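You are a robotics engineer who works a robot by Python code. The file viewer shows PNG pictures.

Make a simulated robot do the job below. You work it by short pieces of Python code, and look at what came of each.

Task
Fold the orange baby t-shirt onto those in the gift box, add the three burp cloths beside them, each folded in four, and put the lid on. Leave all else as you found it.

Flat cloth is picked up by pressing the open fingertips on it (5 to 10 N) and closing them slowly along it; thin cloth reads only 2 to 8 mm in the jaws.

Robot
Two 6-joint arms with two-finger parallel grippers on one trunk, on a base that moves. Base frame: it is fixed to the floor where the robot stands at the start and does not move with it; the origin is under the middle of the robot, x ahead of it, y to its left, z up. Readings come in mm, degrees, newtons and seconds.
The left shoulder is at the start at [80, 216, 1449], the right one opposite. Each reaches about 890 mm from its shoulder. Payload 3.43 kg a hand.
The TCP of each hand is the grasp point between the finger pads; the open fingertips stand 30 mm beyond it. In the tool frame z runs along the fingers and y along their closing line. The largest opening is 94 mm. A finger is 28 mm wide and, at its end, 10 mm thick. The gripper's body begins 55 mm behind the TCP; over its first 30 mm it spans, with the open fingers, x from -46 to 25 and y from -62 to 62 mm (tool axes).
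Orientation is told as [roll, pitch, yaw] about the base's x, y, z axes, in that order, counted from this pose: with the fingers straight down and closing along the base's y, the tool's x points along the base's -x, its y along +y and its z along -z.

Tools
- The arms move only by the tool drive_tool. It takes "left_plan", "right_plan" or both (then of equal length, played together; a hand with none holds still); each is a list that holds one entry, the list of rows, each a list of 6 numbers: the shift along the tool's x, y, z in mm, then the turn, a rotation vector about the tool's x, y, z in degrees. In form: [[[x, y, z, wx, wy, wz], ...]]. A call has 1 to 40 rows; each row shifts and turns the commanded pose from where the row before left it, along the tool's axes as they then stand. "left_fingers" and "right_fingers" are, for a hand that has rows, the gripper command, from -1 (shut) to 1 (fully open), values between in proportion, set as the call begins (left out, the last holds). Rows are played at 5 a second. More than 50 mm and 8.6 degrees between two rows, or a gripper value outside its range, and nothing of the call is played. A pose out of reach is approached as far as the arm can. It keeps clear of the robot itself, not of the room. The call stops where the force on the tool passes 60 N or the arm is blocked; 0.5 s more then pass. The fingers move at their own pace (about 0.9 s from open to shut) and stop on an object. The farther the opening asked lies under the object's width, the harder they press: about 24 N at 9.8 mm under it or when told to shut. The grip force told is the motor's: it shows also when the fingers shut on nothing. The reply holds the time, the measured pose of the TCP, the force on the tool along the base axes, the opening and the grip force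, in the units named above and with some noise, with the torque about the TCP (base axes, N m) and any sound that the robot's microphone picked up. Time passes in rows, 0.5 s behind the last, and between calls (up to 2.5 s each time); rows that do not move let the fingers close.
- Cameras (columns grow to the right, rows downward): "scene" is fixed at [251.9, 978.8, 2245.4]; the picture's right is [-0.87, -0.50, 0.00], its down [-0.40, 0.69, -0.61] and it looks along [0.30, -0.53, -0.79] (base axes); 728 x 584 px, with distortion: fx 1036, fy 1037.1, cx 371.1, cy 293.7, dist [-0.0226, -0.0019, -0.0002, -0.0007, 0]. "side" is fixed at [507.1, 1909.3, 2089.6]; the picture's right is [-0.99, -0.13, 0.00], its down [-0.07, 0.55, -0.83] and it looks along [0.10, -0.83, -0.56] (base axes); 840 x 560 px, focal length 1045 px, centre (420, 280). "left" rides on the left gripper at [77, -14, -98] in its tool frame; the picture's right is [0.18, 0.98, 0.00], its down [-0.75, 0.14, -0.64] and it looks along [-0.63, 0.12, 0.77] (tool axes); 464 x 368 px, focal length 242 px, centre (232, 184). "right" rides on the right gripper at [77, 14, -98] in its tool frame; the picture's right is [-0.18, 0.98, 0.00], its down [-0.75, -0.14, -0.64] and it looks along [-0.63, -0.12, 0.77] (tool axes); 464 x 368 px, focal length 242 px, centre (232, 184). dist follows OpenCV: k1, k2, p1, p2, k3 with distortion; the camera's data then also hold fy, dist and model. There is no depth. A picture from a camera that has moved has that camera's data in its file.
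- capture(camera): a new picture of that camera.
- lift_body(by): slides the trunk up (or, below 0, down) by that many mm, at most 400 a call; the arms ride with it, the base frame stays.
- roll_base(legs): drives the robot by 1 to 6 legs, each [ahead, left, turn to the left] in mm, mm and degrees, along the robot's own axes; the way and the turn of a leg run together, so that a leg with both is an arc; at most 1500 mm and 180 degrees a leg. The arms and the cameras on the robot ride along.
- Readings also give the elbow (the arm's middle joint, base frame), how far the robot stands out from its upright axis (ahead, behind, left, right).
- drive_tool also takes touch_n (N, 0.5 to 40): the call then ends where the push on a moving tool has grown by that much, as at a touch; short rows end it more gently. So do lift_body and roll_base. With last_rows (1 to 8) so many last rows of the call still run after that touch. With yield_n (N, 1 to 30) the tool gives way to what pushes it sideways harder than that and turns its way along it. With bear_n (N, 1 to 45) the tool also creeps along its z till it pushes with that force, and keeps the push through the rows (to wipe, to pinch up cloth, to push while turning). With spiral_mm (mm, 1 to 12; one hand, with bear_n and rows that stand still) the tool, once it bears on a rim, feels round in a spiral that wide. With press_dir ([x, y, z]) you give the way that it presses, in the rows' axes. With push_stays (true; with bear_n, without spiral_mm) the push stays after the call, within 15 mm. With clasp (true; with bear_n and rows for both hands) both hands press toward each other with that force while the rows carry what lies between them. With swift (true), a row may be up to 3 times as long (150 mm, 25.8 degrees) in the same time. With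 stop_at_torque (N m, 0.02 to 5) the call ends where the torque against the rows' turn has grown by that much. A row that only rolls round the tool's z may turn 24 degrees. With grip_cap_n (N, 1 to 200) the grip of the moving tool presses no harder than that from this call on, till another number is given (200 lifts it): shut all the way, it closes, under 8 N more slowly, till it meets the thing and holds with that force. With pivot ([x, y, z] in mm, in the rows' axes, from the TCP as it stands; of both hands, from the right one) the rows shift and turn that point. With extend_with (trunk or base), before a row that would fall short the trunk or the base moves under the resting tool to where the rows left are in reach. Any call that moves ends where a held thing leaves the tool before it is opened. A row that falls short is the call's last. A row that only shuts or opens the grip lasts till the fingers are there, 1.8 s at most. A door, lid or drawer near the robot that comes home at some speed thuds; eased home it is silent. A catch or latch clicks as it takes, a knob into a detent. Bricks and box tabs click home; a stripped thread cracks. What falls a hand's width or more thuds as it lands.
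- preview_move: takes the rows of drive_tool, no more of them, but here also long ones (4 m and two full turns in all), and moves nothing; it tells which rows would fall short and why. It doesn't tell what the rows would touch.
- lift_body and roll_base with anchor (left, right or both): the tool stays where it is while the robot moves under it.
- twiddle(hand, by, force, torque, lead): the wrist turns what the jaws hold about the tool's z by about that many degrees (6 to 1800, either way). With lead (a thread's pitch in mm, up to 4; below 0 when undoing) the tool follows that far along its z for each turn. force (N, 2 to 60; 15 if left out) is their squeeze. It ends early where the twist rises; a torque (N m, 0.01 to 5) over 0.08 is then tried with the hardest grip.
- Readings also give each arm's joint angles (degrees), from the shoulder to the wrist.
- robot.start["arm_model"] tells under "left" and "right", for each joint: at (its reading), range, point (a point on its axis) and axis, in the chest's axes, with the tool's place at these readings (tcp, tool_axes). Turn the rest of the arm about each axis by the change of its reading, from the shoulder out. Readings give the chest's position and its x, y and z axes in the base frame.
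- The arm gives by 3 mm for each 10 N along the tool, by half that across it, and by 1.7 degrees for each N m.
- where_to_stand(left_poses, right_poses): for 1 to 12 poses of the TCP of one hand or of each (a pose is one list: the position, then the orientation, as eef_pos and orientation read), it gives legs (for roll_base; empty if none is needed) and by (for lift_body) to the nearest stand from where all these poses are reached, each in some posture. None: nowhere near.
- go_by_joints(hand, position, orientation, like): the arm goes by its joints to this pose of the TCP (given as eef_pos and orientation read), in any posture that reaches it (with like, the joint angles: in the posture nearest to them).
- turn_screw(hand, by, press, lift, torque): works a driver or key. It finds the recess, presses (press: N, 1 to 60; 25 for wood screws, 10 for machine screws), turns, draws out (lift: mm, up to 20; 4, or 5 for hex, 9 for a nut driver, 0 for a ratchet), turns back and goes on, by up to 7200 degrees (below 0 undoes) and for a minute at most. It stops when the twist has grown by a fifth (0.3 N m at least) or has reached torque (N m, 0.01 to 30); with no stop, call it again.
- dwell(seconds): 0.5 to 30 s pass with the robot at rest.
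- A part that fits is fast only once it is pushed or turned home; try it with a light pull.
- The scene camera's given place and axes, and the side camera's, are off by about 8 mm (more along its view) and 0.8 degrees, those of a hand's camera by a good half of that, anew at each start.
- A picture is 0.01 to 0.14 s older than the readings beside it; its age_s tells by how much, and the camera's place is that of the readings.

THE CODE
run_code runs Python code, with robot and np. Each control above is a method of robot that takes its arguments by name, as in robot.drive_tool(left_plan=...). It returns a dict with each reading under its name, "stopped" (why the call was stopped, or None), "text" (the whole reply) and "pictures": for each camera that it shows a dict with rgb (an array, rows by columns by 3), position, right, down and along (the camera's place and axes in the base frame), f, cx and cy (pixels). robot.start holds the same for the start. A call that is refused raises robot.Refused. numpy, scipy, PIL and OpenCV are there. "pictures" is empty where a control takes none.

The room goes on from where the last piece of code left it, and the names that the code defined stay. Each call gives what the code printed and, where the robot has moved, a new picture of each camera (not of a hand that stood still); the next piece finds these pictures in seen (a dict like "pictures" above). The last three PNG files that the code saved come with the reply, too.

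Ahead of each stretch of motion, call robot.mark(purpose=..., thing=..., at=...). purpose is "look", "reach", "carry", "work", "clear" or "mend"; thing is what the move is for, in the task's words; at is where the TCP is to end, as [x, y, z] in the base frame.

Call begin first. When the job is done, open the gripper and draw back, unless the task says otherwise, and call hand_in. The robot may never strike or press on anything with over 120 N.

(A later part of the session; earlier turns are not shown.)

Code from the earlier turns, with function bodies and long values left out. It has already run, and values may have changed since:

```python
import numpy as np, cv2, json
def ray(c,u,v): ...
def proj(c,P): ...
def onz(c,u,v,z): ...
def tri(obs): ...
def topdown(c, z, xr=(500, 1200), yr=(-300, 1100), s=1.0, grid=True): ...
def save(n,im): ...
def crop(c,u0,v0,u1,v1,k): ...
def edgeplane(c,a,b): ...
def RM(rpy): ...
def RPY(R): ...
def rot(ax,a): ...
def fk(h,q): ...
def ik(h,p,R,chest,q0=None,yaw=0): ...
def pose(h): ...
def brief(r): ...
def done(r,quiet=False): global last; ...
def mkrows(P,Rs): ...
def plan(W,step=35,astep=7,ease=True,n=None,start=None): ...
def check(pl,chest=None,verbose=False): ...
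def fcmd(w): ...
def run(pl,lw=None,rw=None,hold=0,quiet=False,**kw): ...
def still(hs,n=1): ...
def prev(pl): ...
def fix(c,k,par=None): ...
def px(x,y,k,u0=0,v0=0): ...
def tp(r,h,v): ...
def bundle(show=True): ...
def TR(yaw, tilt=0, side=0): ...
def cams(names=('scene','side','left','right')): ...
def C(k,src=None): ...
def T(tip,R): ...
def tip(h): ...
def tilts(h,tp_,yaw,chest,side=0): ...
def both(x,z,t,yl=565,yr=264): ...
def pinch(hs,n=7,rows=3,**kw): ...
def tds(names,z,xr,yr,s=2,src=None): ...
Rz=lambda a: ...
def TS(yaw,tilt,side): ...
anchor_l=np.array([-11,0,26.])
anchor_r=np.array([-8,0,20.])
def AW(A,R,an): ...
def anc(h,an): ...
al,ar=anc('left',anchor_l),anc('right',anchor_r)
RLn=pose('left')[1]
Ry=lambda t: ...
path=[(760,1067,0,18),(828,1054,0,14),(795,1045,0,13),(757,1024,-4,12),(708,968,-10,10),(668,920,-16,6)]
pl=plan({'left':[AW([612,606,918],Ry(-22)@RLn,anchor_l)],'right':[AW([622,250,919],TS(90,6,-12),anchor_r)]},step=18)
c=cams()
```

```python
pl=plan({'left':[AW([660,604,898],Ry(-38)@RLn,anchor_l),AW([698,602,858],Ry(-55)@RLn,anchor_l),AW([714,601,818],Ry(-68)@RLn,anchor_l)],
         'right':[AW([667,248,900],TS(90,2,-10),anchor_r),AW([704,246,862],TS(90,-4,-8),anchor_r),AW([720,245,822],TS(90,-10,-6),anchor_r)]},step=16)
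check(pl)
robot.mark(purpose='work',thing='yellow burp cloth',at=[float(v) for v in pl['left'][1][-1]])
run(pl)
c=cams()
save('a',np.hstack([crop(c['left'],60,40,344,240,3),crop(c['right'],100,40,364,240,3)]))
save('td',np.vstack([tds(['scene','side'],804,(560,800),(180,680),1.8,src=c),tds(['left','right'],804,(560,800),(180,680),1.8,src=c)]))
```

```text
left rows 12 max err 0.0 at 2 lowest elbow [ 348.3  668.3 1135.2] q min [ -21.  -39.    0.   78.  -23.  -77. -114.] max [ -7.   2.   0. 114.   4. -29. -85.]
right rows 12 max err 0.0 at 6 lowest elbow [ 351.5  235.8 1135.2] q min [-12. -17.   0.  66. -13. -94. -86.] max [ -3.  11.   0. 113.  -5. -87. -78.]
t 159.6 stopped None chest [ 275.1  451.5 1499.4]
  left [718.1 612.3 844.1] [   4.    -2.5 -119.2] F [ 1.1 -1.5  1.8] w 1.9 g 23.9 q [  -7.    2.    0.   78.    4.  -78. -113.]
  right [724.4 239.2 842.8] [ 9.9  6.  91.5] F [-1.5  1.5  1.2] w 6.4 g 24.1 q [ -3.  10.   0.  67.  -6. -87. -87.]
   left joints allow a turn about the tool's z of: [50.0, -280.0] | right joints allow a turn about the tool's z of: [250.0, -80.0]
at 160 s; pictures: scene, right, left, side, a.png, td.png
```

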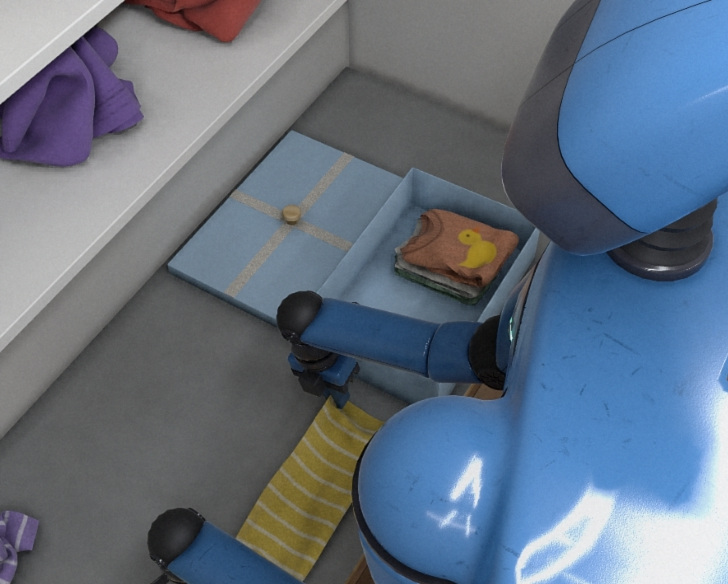

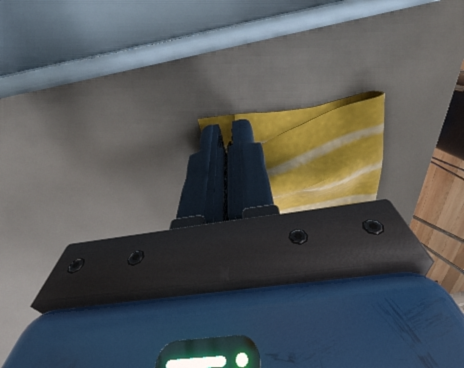

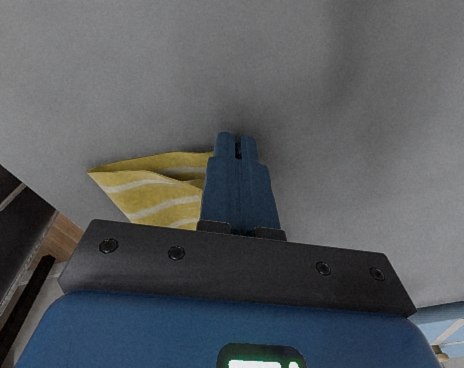

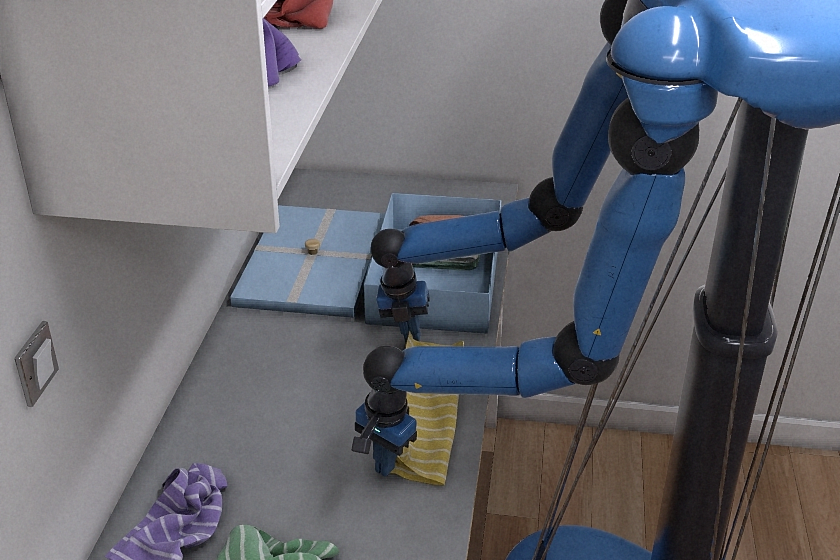

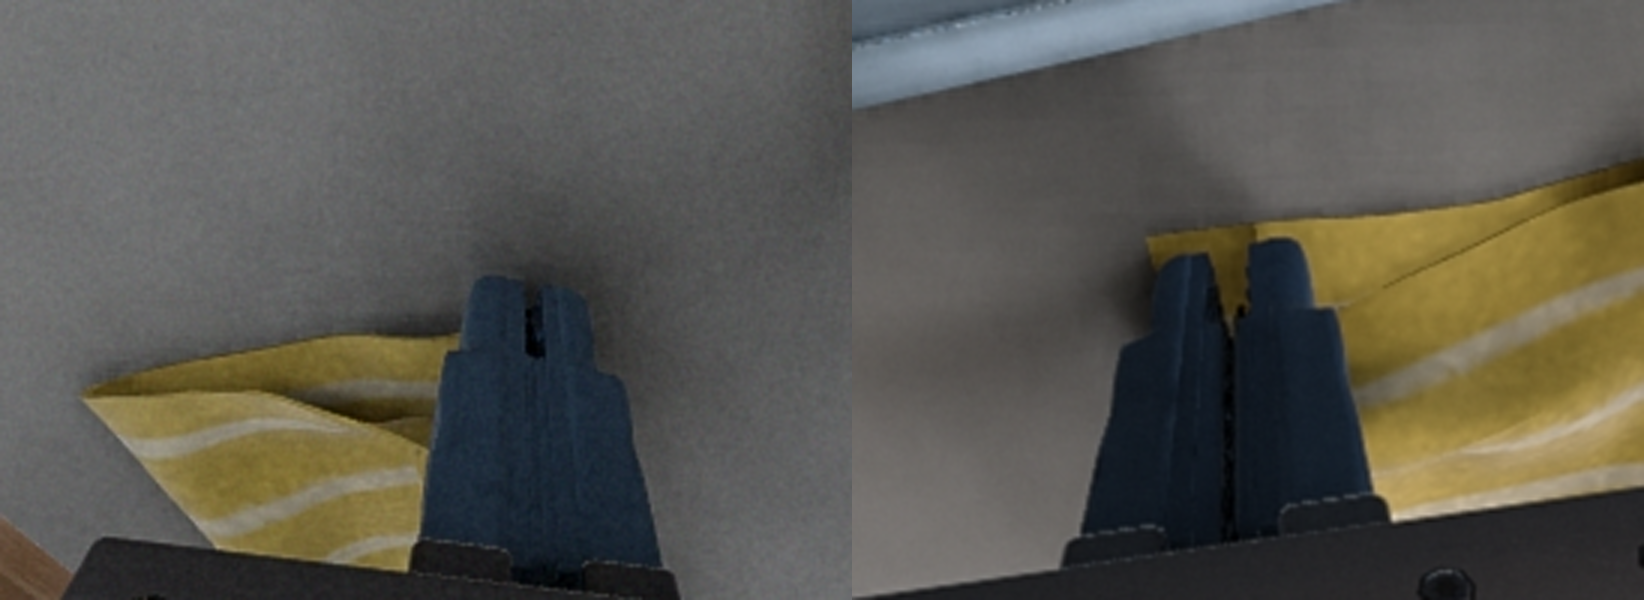

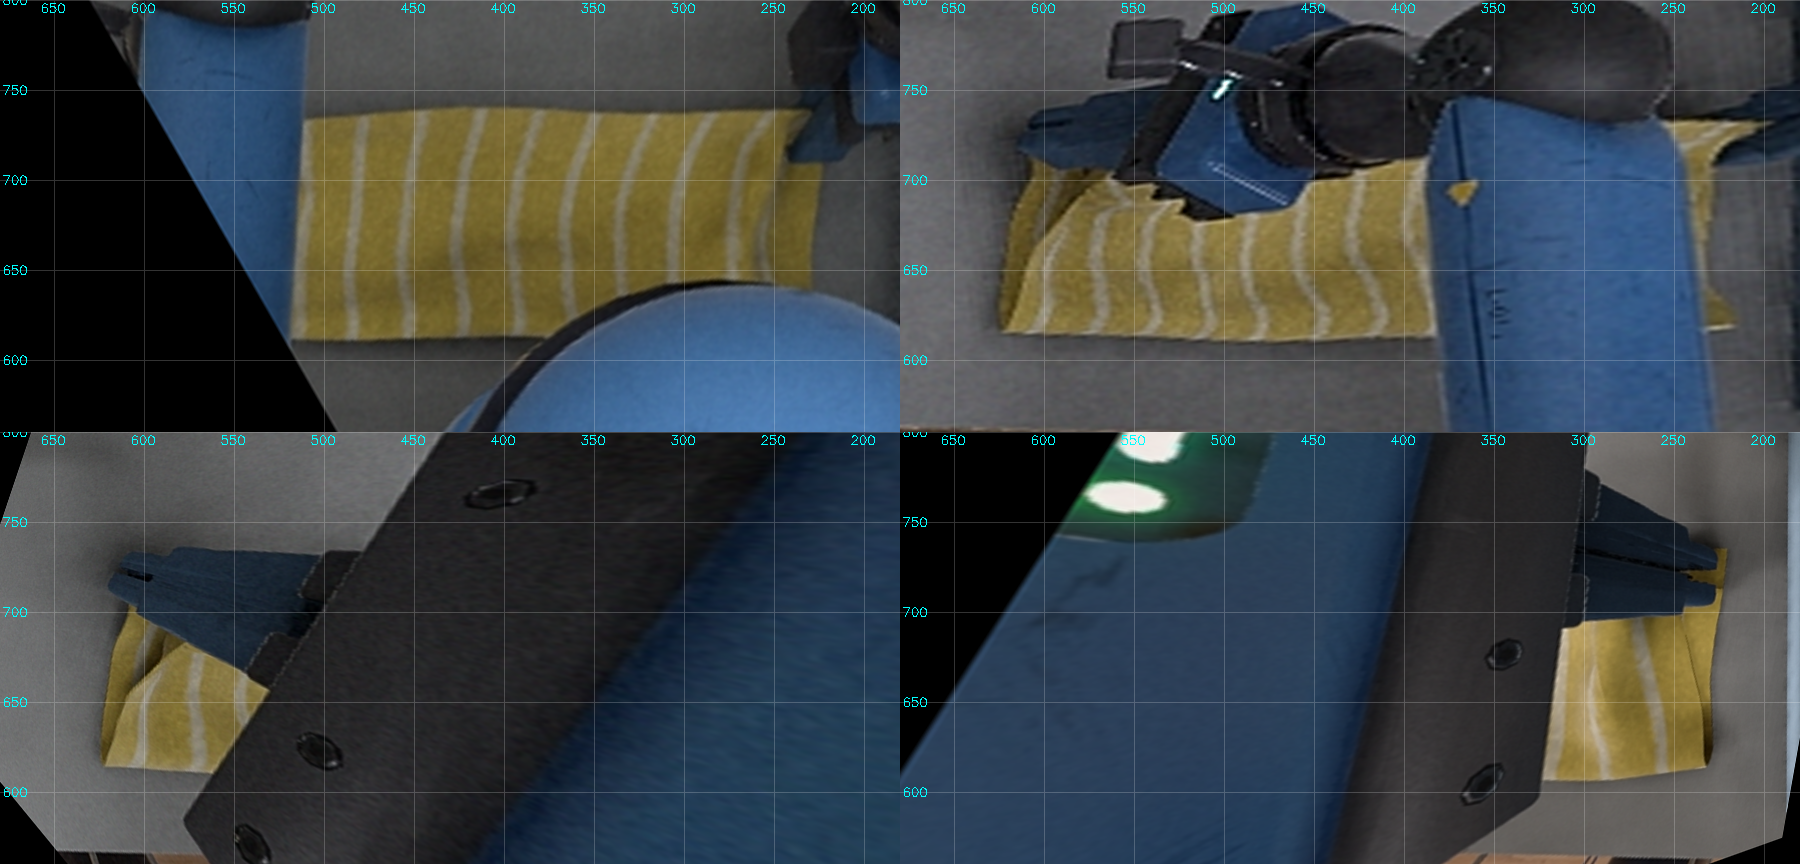

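```python
robot.mark(purpose='clear',thing='yellow burp cloth',at=[725,240,850])
run(plan({'left':[AW([709,602,816],Ry(-68)@RLn,anchor_l)],'right':[AW([714,245,820],TS(90,-10,-6),anchor_r)]},n=1,ease=False),quiet=True)
run(plan({'left':[AW([716,610,820],Ry(-68)@RLn,anchor_l)],'right':[AW([727,242,824],TS(90,-10,-6),anchor_r)]},n=3,ease=False),lw=26,rw=30,quiet=True)
robot.mark(purpose='reach',thing='yellow burp cloth',at=[672,422,900])
pl=plan({'left':[T([728,632,862],TR(-112,0,-3)),T([745,720,930],TR(-60,2,0)),T([760,800,960],TR(0,0,0))],
         'right':[T([730,242,858],TR(85,-4,0)),T([700,330,890],TR(45,0,0)),T([672,422,872],TR(0,0,0))]})
check(pl); run(pl,lw=94,rw=44)
c=cams()
save('td',np.vstack([tds(['scene','side'],804,(560,800),(180,680),1.8,src=c),tds(['right','right'],804,(560,800),(180,680),1.8,src=c)]))
save('a',crop(c['left'],60,0,404,240,4))
```

```text
left rows 19 max err 0.0 at 4 lowest elbow [ 407.6  662.7 1139.1] q min [  -5.    3.    0.   78.   -0. -104. -116.] max [ 18.  12.   0.  96.   4. -78. -18.]
right rows 19 max err 0.0 at 5 lowest elbow [ 390.9  247.3 1137. ] q min [-30.  -0.   0.  65.  -6. -94. -87.] max [ -1.  12.   0.  94.   1. -87.  30.]
t 165.7 stopped None chest [ 275.   451.6 1499.3]
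  left [759.4 799.4 991.2] [ 0.3 -0.2 -0.1] F [ 0.  -0.3 -0.3] w 93.8 g 0.2 q [  18.   12.    0.   93.   -0. -104.  -18.]
  right [672.1 421.8 903.7] [0.2 0.  0. ] F [-0.5 -1.7 -0.1] w 44.3 g 0.0 q [-30.   2.   0.  90.   0. -91.  30.]
   left joints allow a turn about the tool's z of: [150.0, -190.0] | right joints allow a turn about the tool's z of: [140.0, -200.0]
at 166 s; pictures: scene, right, left, side, td.png, a.png
```

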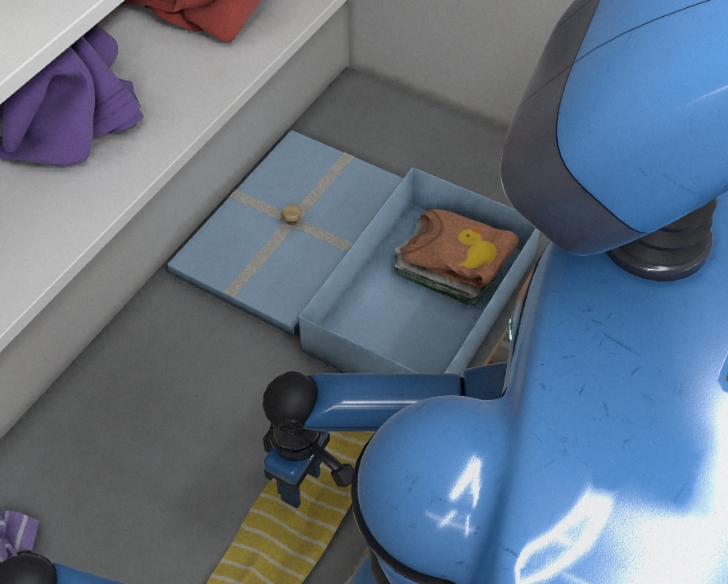

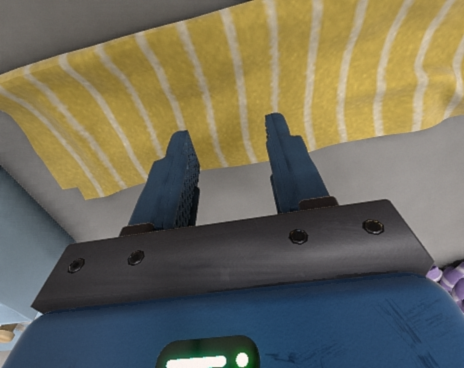

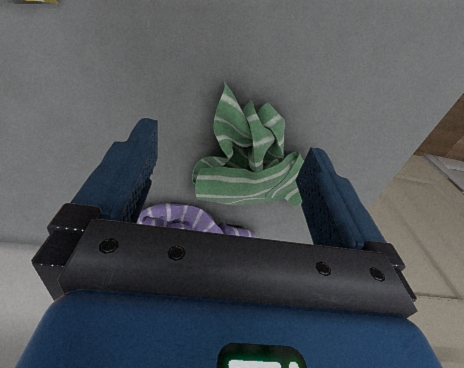

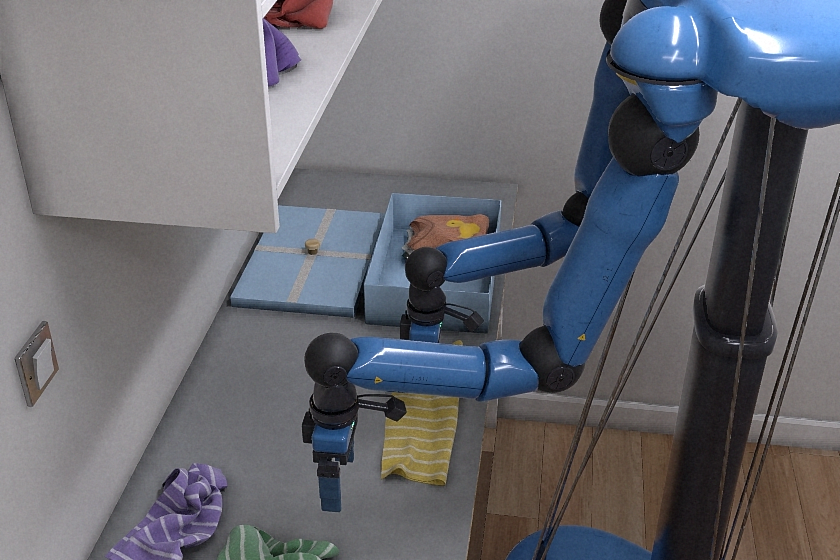

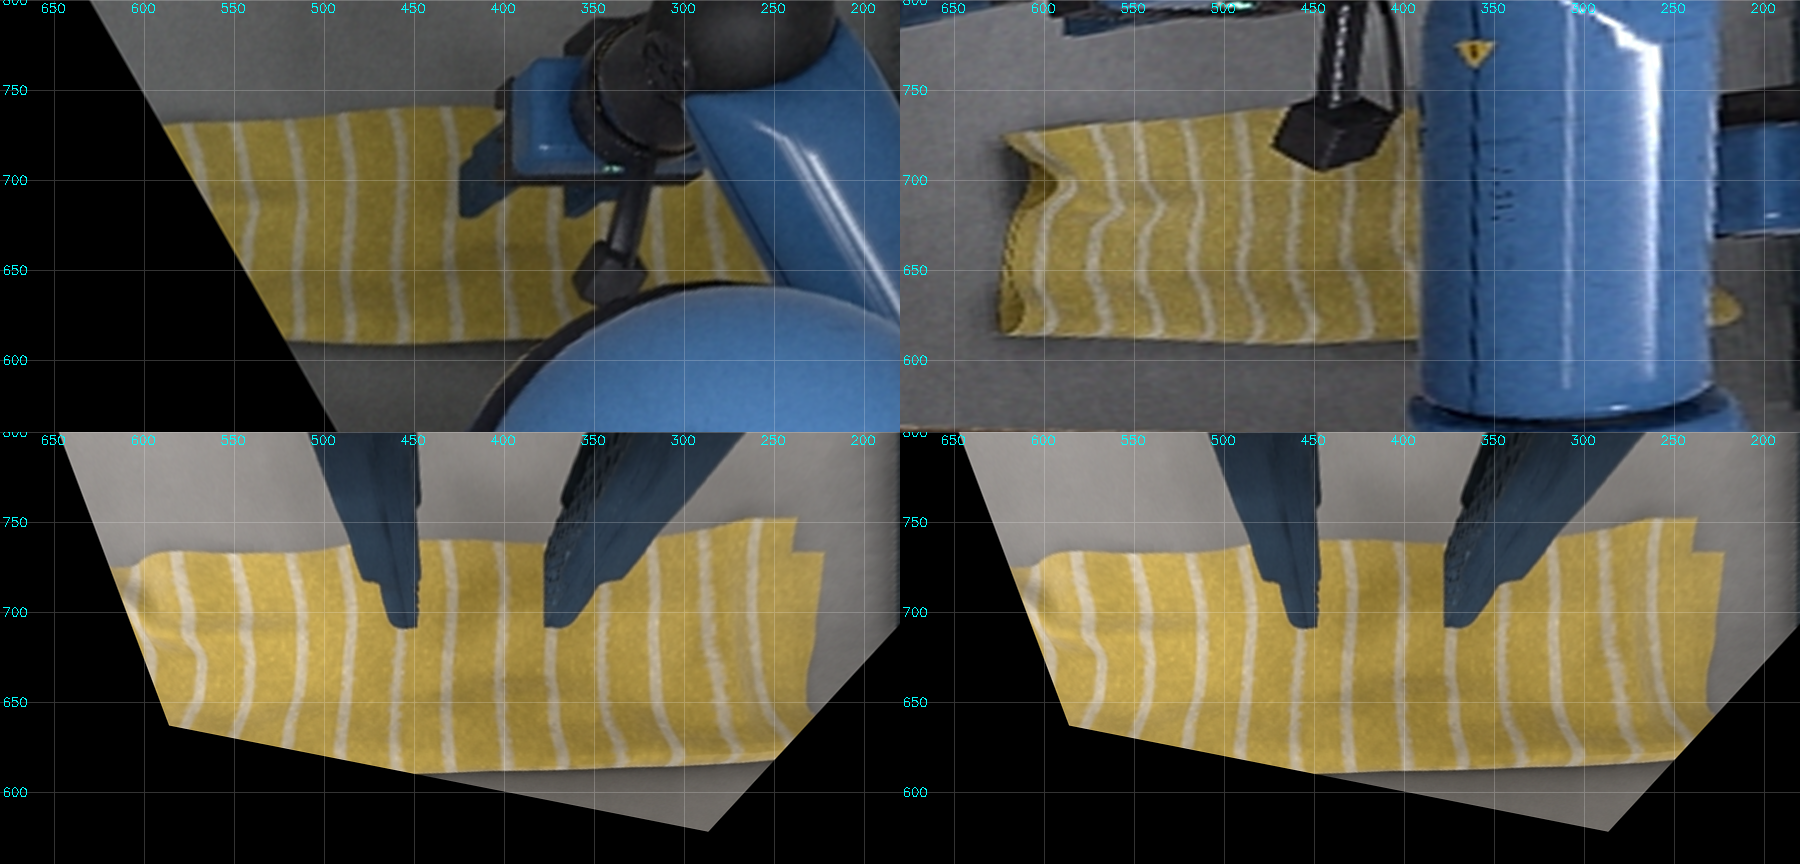

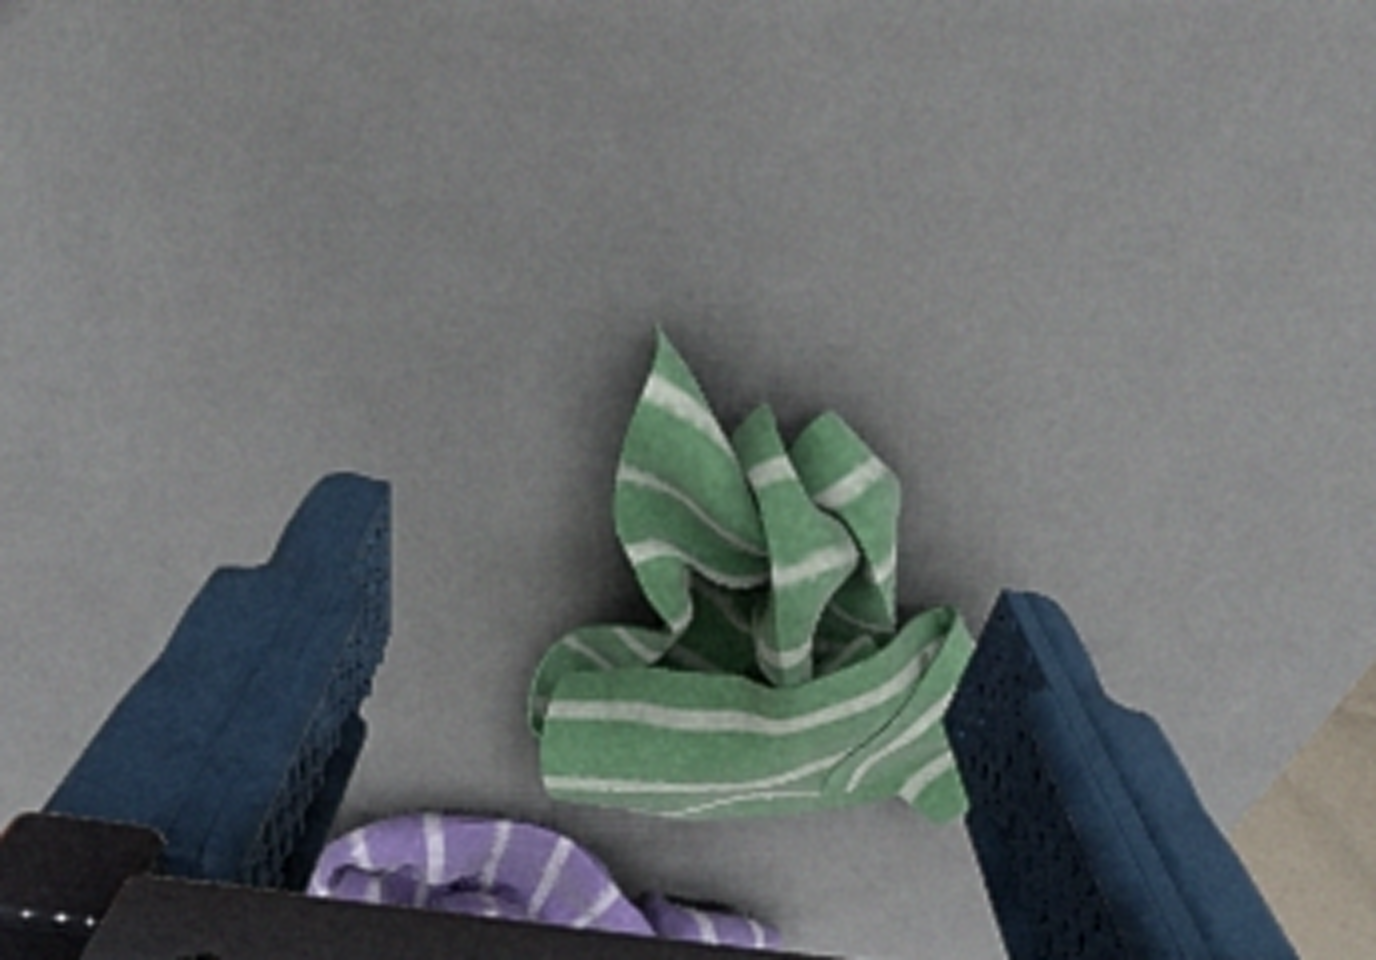

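```python
PG=c
robot.mark(purpose='reach',thing='yellow burp cloth',at=[677,425,833])
run(plan({'right':[T([677,425,806],TR(0))]},step=25),quiet=True)
robot.mark(purpose='work',thing='yellow burp cloth',at=[677,425,900])
pinch(['right'],n=9,rows=2)
run(plan({'right':[T([677,425,865],TR(0))]},step=16),rw=0,grip_cap_n=200)
c=cams()
save('a',np.hstack([crop(c['right'],40,0,400,240,3),crop(c['side'],360,340,504,484,5)]))
```

```text
t 173.3 stopped None chest [ 274.5  452.1 1499.3]
  left [759.2 799.6 991. ] [ 0.3 -0.2 -0.2] F [ 0.  -0.5  0.1] w 93.8 g 0.1 q [  18.   12.    0.   93.   -0. -104.  -18.]
  right [677.7 426.5 832.3] [ 0.3 -0.2 -0.1] F [-2.7  1.2  8.5] w 2.5 g 10.0 q [-30.   5.   0.  72.   0. -77.  30.]
   right joints allow a turn about the tool's z of: [140.0, -200.0]
touch z {'right': np.float64(802.2002284625893)}
t 174.9 stopped None chest [ 274.9  451.7 1499.3]
  left [759.5 799.3 991.1] [ 0.3 -0.2 -0.2] F [ 0.5 -0.7  0.3] w 93.8 g 0.1 q [  18.   12.    0.   93.   -0. -104.  -18.]
  right [675.8 423.9 891. ] [-0.1  0.2  0. ] F [-1.5 -0.5 -2.3] w 2.4 g 10.5 q [-30.   3.   0.  86.   0. -89.  30.]
   right joints allow a turn about the tool's z of: [140.0, -200.0]
at 175 s; pictures: scene, right, side, a.png
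```

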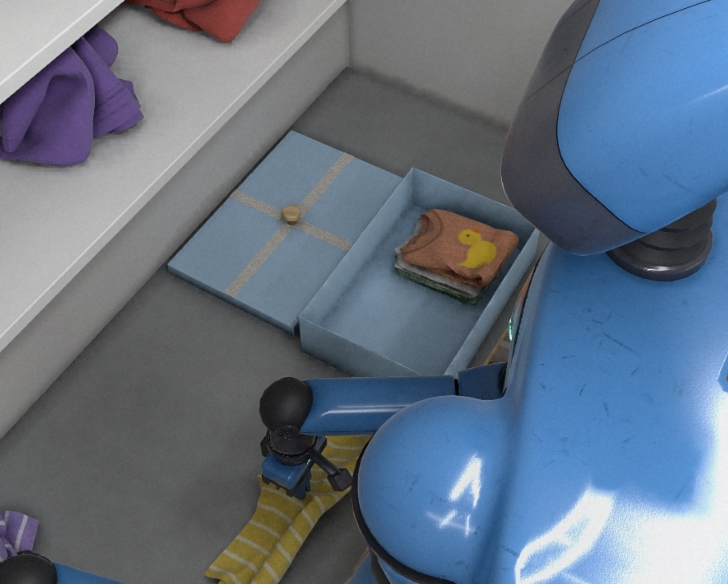

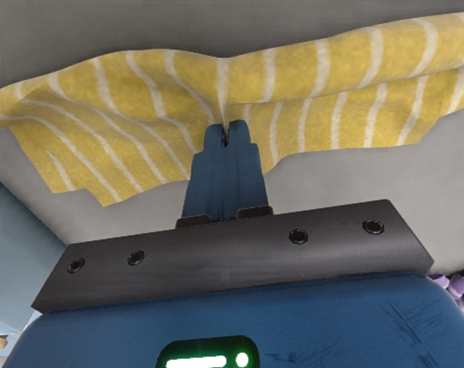

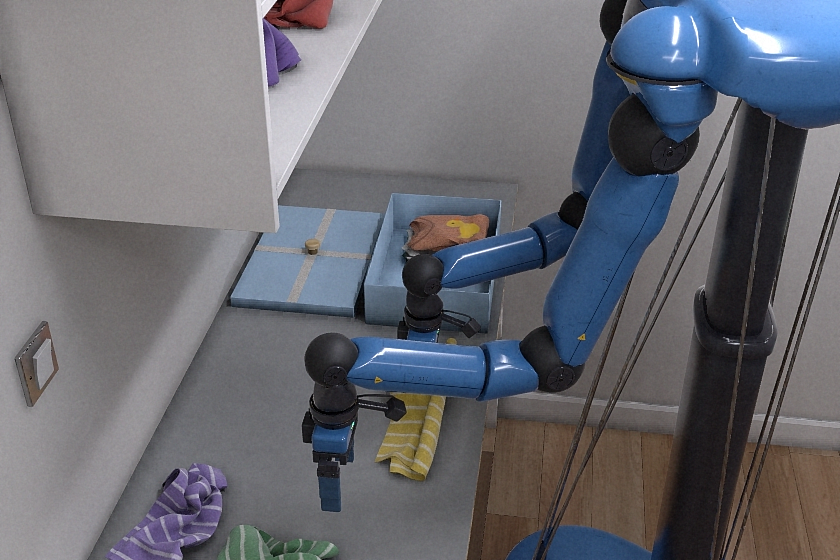

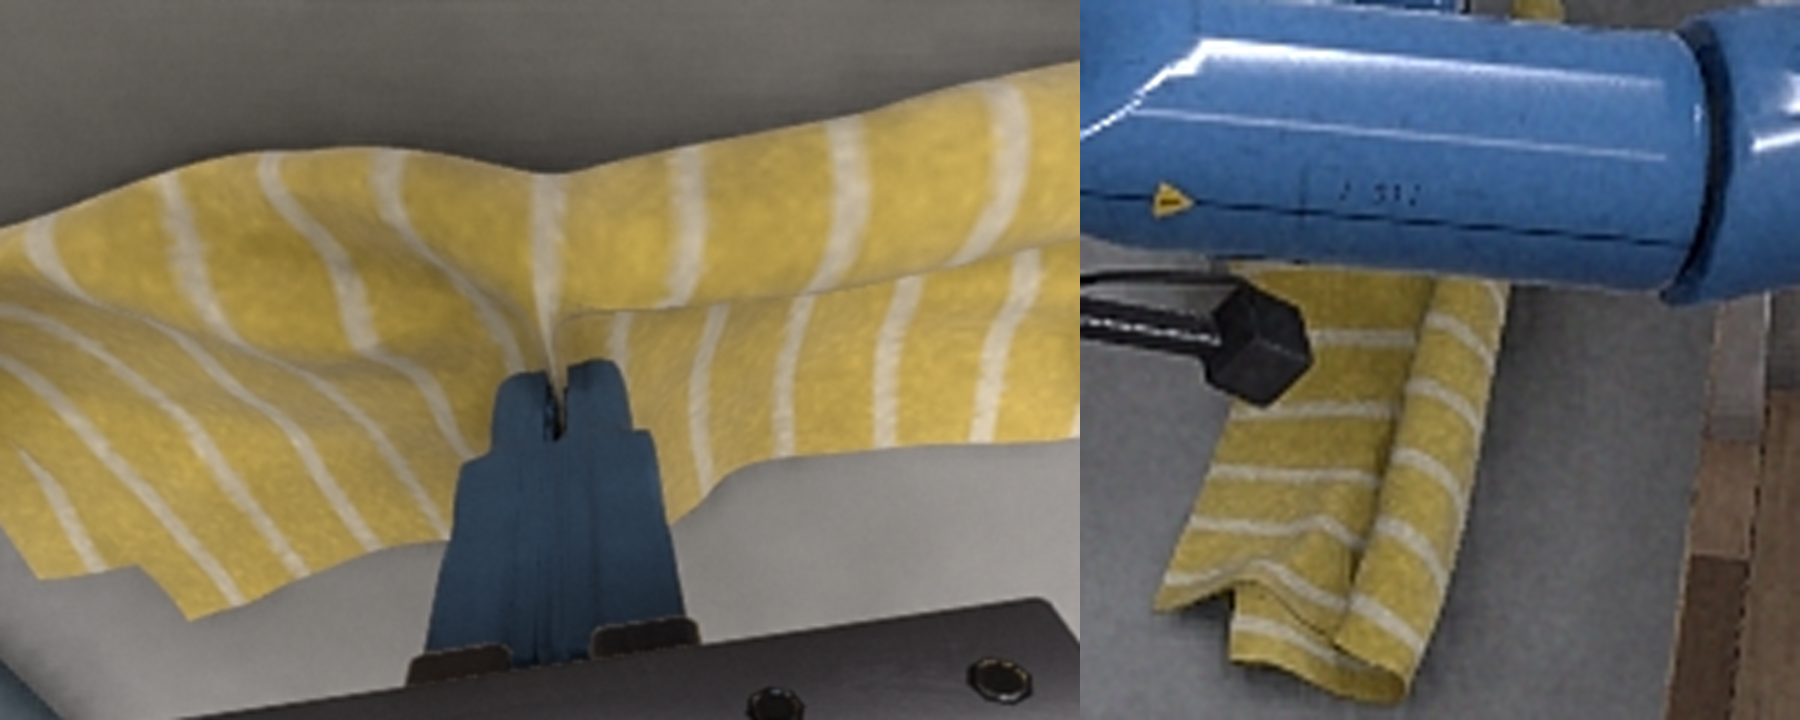

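```python
robot.mark(purpose='mend',thing='yellow burp cloth',at=[662,425,836])
run(plan({'right':[T([668,425,835],TR(0)),T([660,425,806],TR(0))]},step=16),quiet=True)
run(still(['right'],2),rw=50,bear_n=3,quiet=True)
run(plan({'right':[T([655,425,850],TR(0,3))]},step=25))
c=cams()
save('a',np.hstack([crop(c['right'],0,0,464,240,2.5),crop(c['side'],360,380,480,500,5)]))
save('td',np.vstack([tds(['scene','side'],804,(560,800),(180,680),1.8,src=c),tds(['right','right'],804,(560,800),(180,680),1.8,src=c)]))
```

```text
t 179.1 stopped None chest [ 275.1  451.6 1499.3]
  left [759.6 799.3 990.9] [ 0.3 -0.2 -0.2] F [ 0.3 -0.9  0.5] w 93.8 g 0.0 q [  18.   12.    0.   93.   -0. -104.  -18.]
  right [653.5 425.2 880.6] [ 0.  -2.8  0. ] F [-1.9 -1.3 -0.8] w 49.8 g 0.0 q [-33.  -1.   0.  89.  -2. -85.  33.]
   right joints allow a turn about the tool's z of: [130.0, -200.0]
at 179 s; pictures: scene, right, side, a.png, td.png
```

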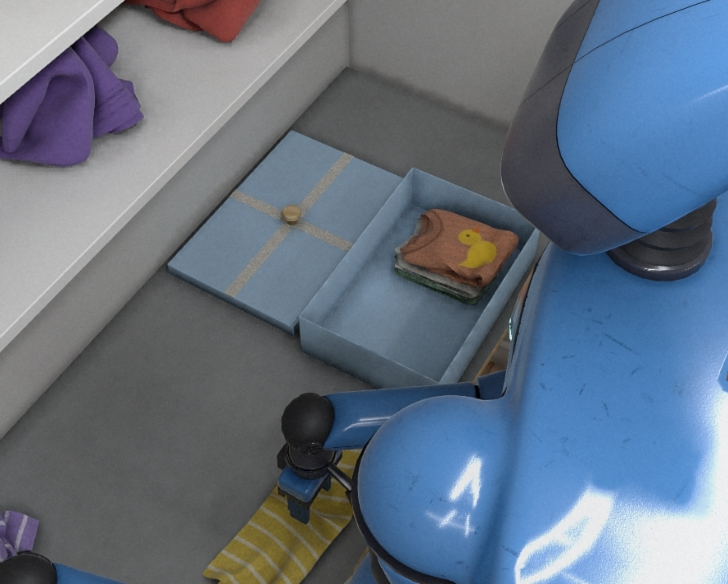

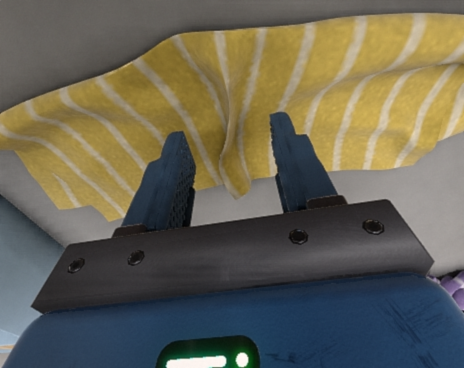

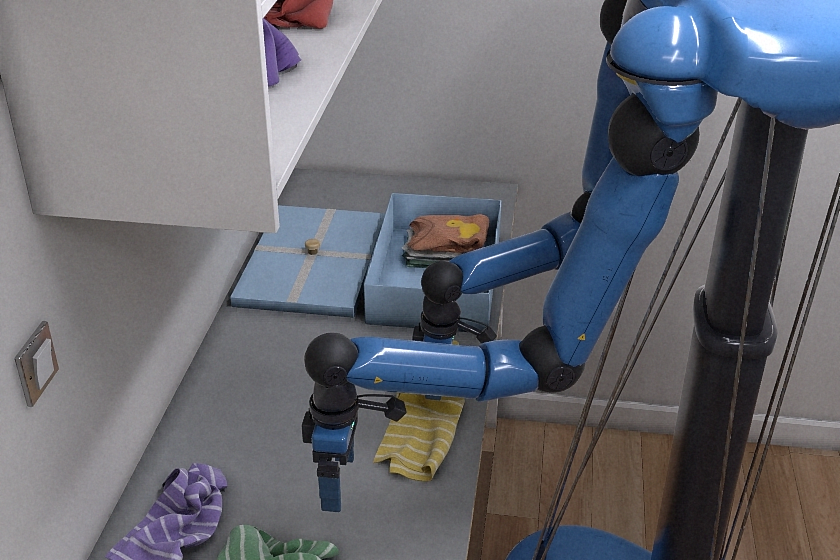

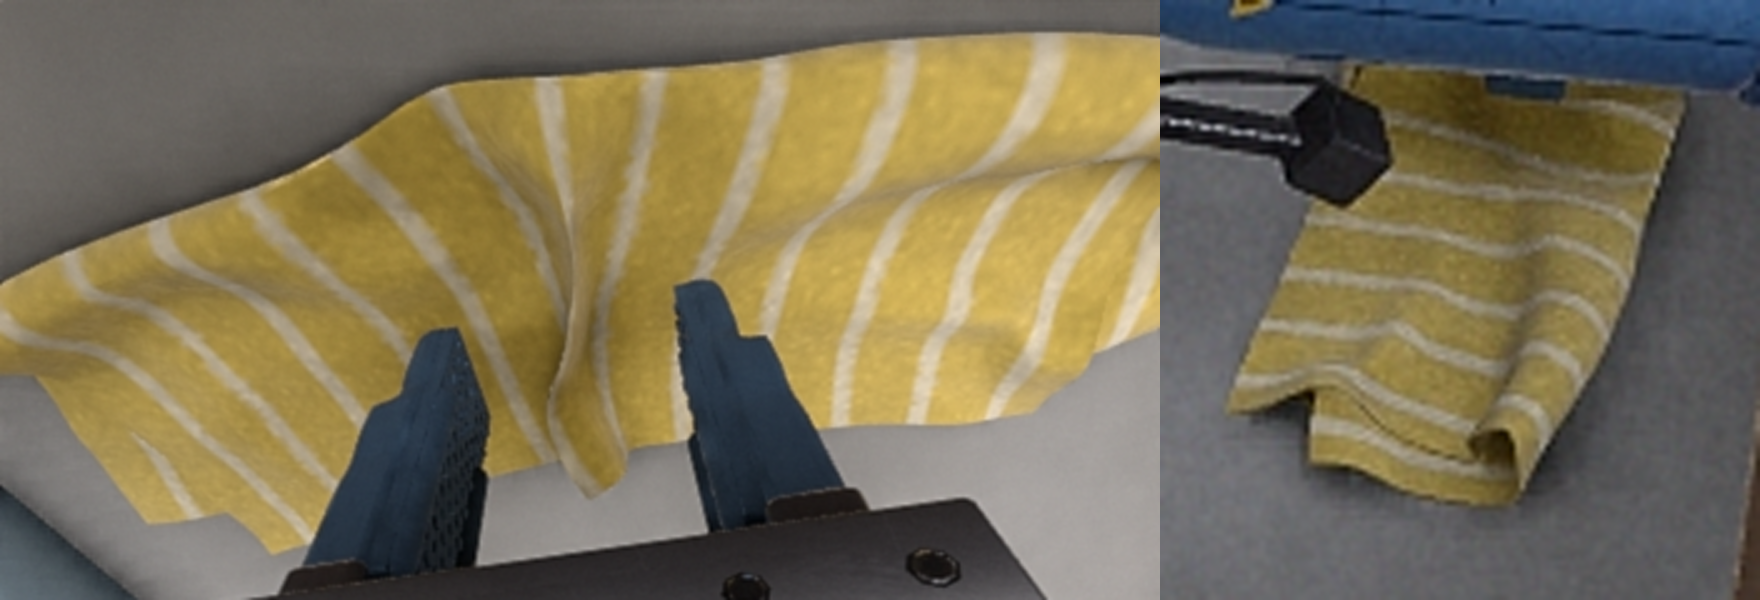

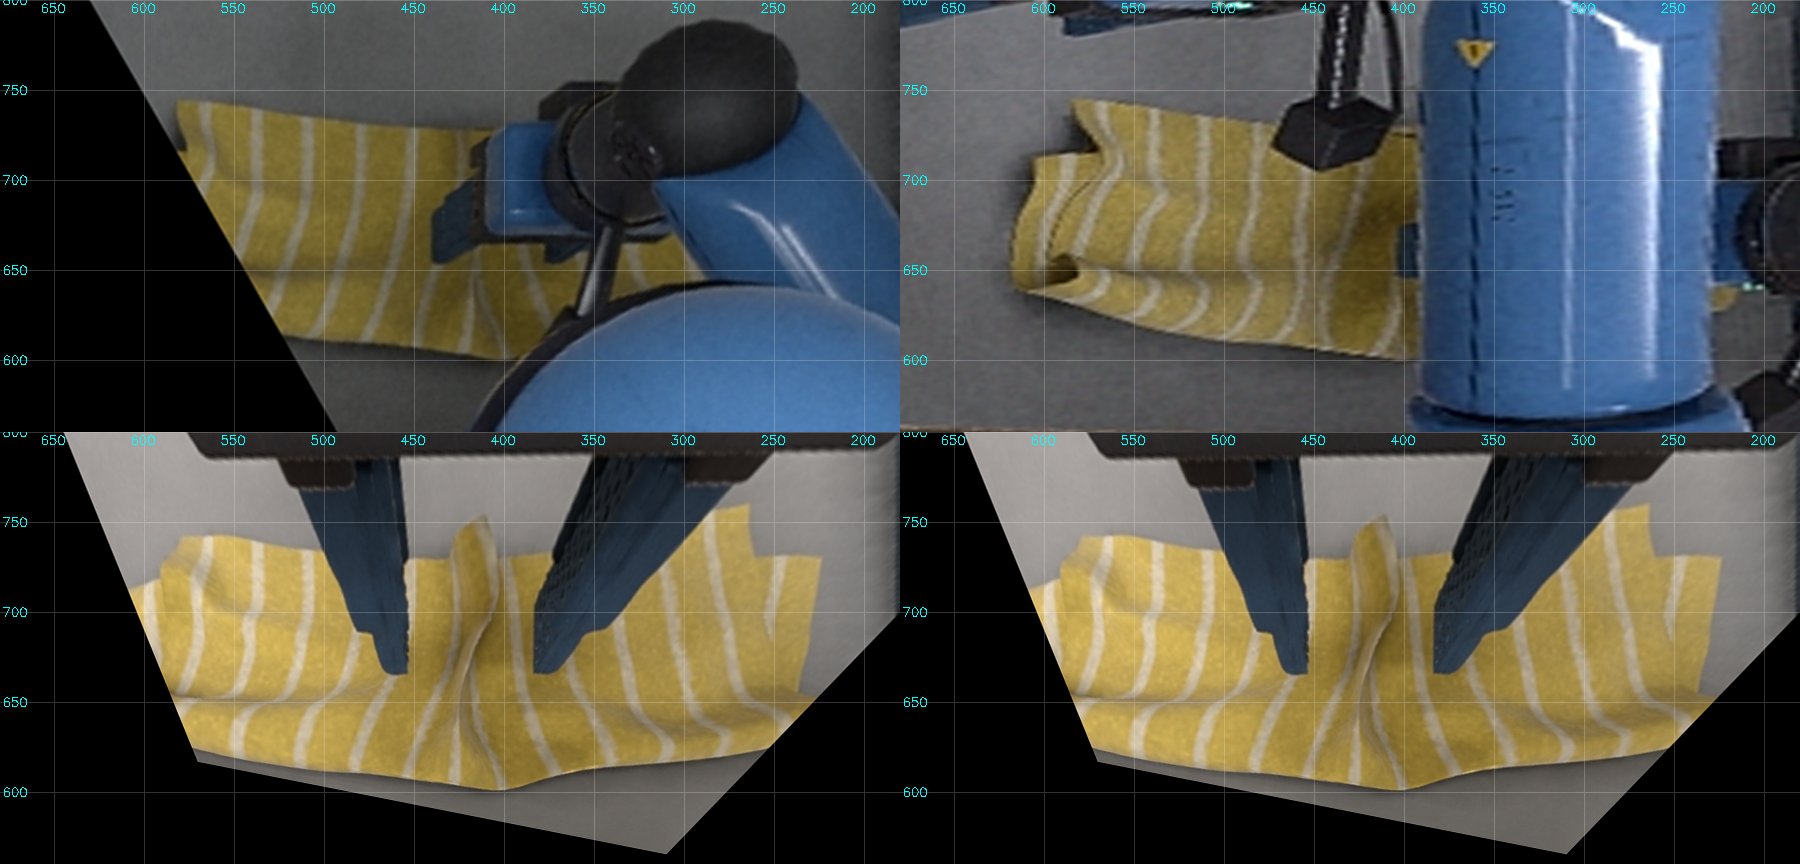

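```python
PM=c
robot.mark(purpose='mend',thing='yellow burp cloth',at=[725,570,860])
pl=plan({'left':[T([740,650,900],TR(-55)),T([725,570,835],TR(-88))],
         'right':[T([700,335,872],TR(52)),T([740,279,835],TR(98))]})
check(pl); run(pl,lw=26,rw=26)
c=cams()
save('td',np.hstack([topdown(C('left',c),803,(640,820),(500,660),4),topdown(C('right',c),803,(640,820),(190,350),4),topdown(C('side',c),803,(640,820),(520,640),4)]))
save('a',np.hstack([crop(c['left'],100,20,364,220,3),crop(c['right'],100,20,364,220,3)]))
```

```text
left rows 16 max err 0.0 at 14 lowest elbow [ 418.7  659.  1141.1] q min [ -15.    4.    0.   78.   -0. -104.  -73.] max [ 18.  12.   0.  94.   0. -84. -18.]
right rows 16 max err 0.0 at 16 lowest elbow [ 379.1  249.7 1136.2] q min [-33.  -2.   0.  77.  -2. -91. -92.] max [ -6.   6.   0.  92.   0. -83.  33.]
t 182.7 stopped None chest [ 275.   451.4 1499.3]
  left [725.8 568.8 865.8] [  0.    0.1 -87.8] F [ 0.5 -0.2  0.7] w 25.7 g 0.0 q [-15.   6.   0.  78.  -0. -84. -73.]
  right [739.7 279.  865. ] [-0.1 -0.1 97.8] F [-2.6 -1.1  1.1] w 25.9 g 0.1 q [ -6.   6.   0.  78.   0. -83. -92.]
   left joints allow a turn about the tool's z of: [100.0, -240.0] | right joints allow a turn about the tool's z of: [260.0, -80.0]
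at 183 s; pictures: scene, right, left, side, td.png, a.png
```

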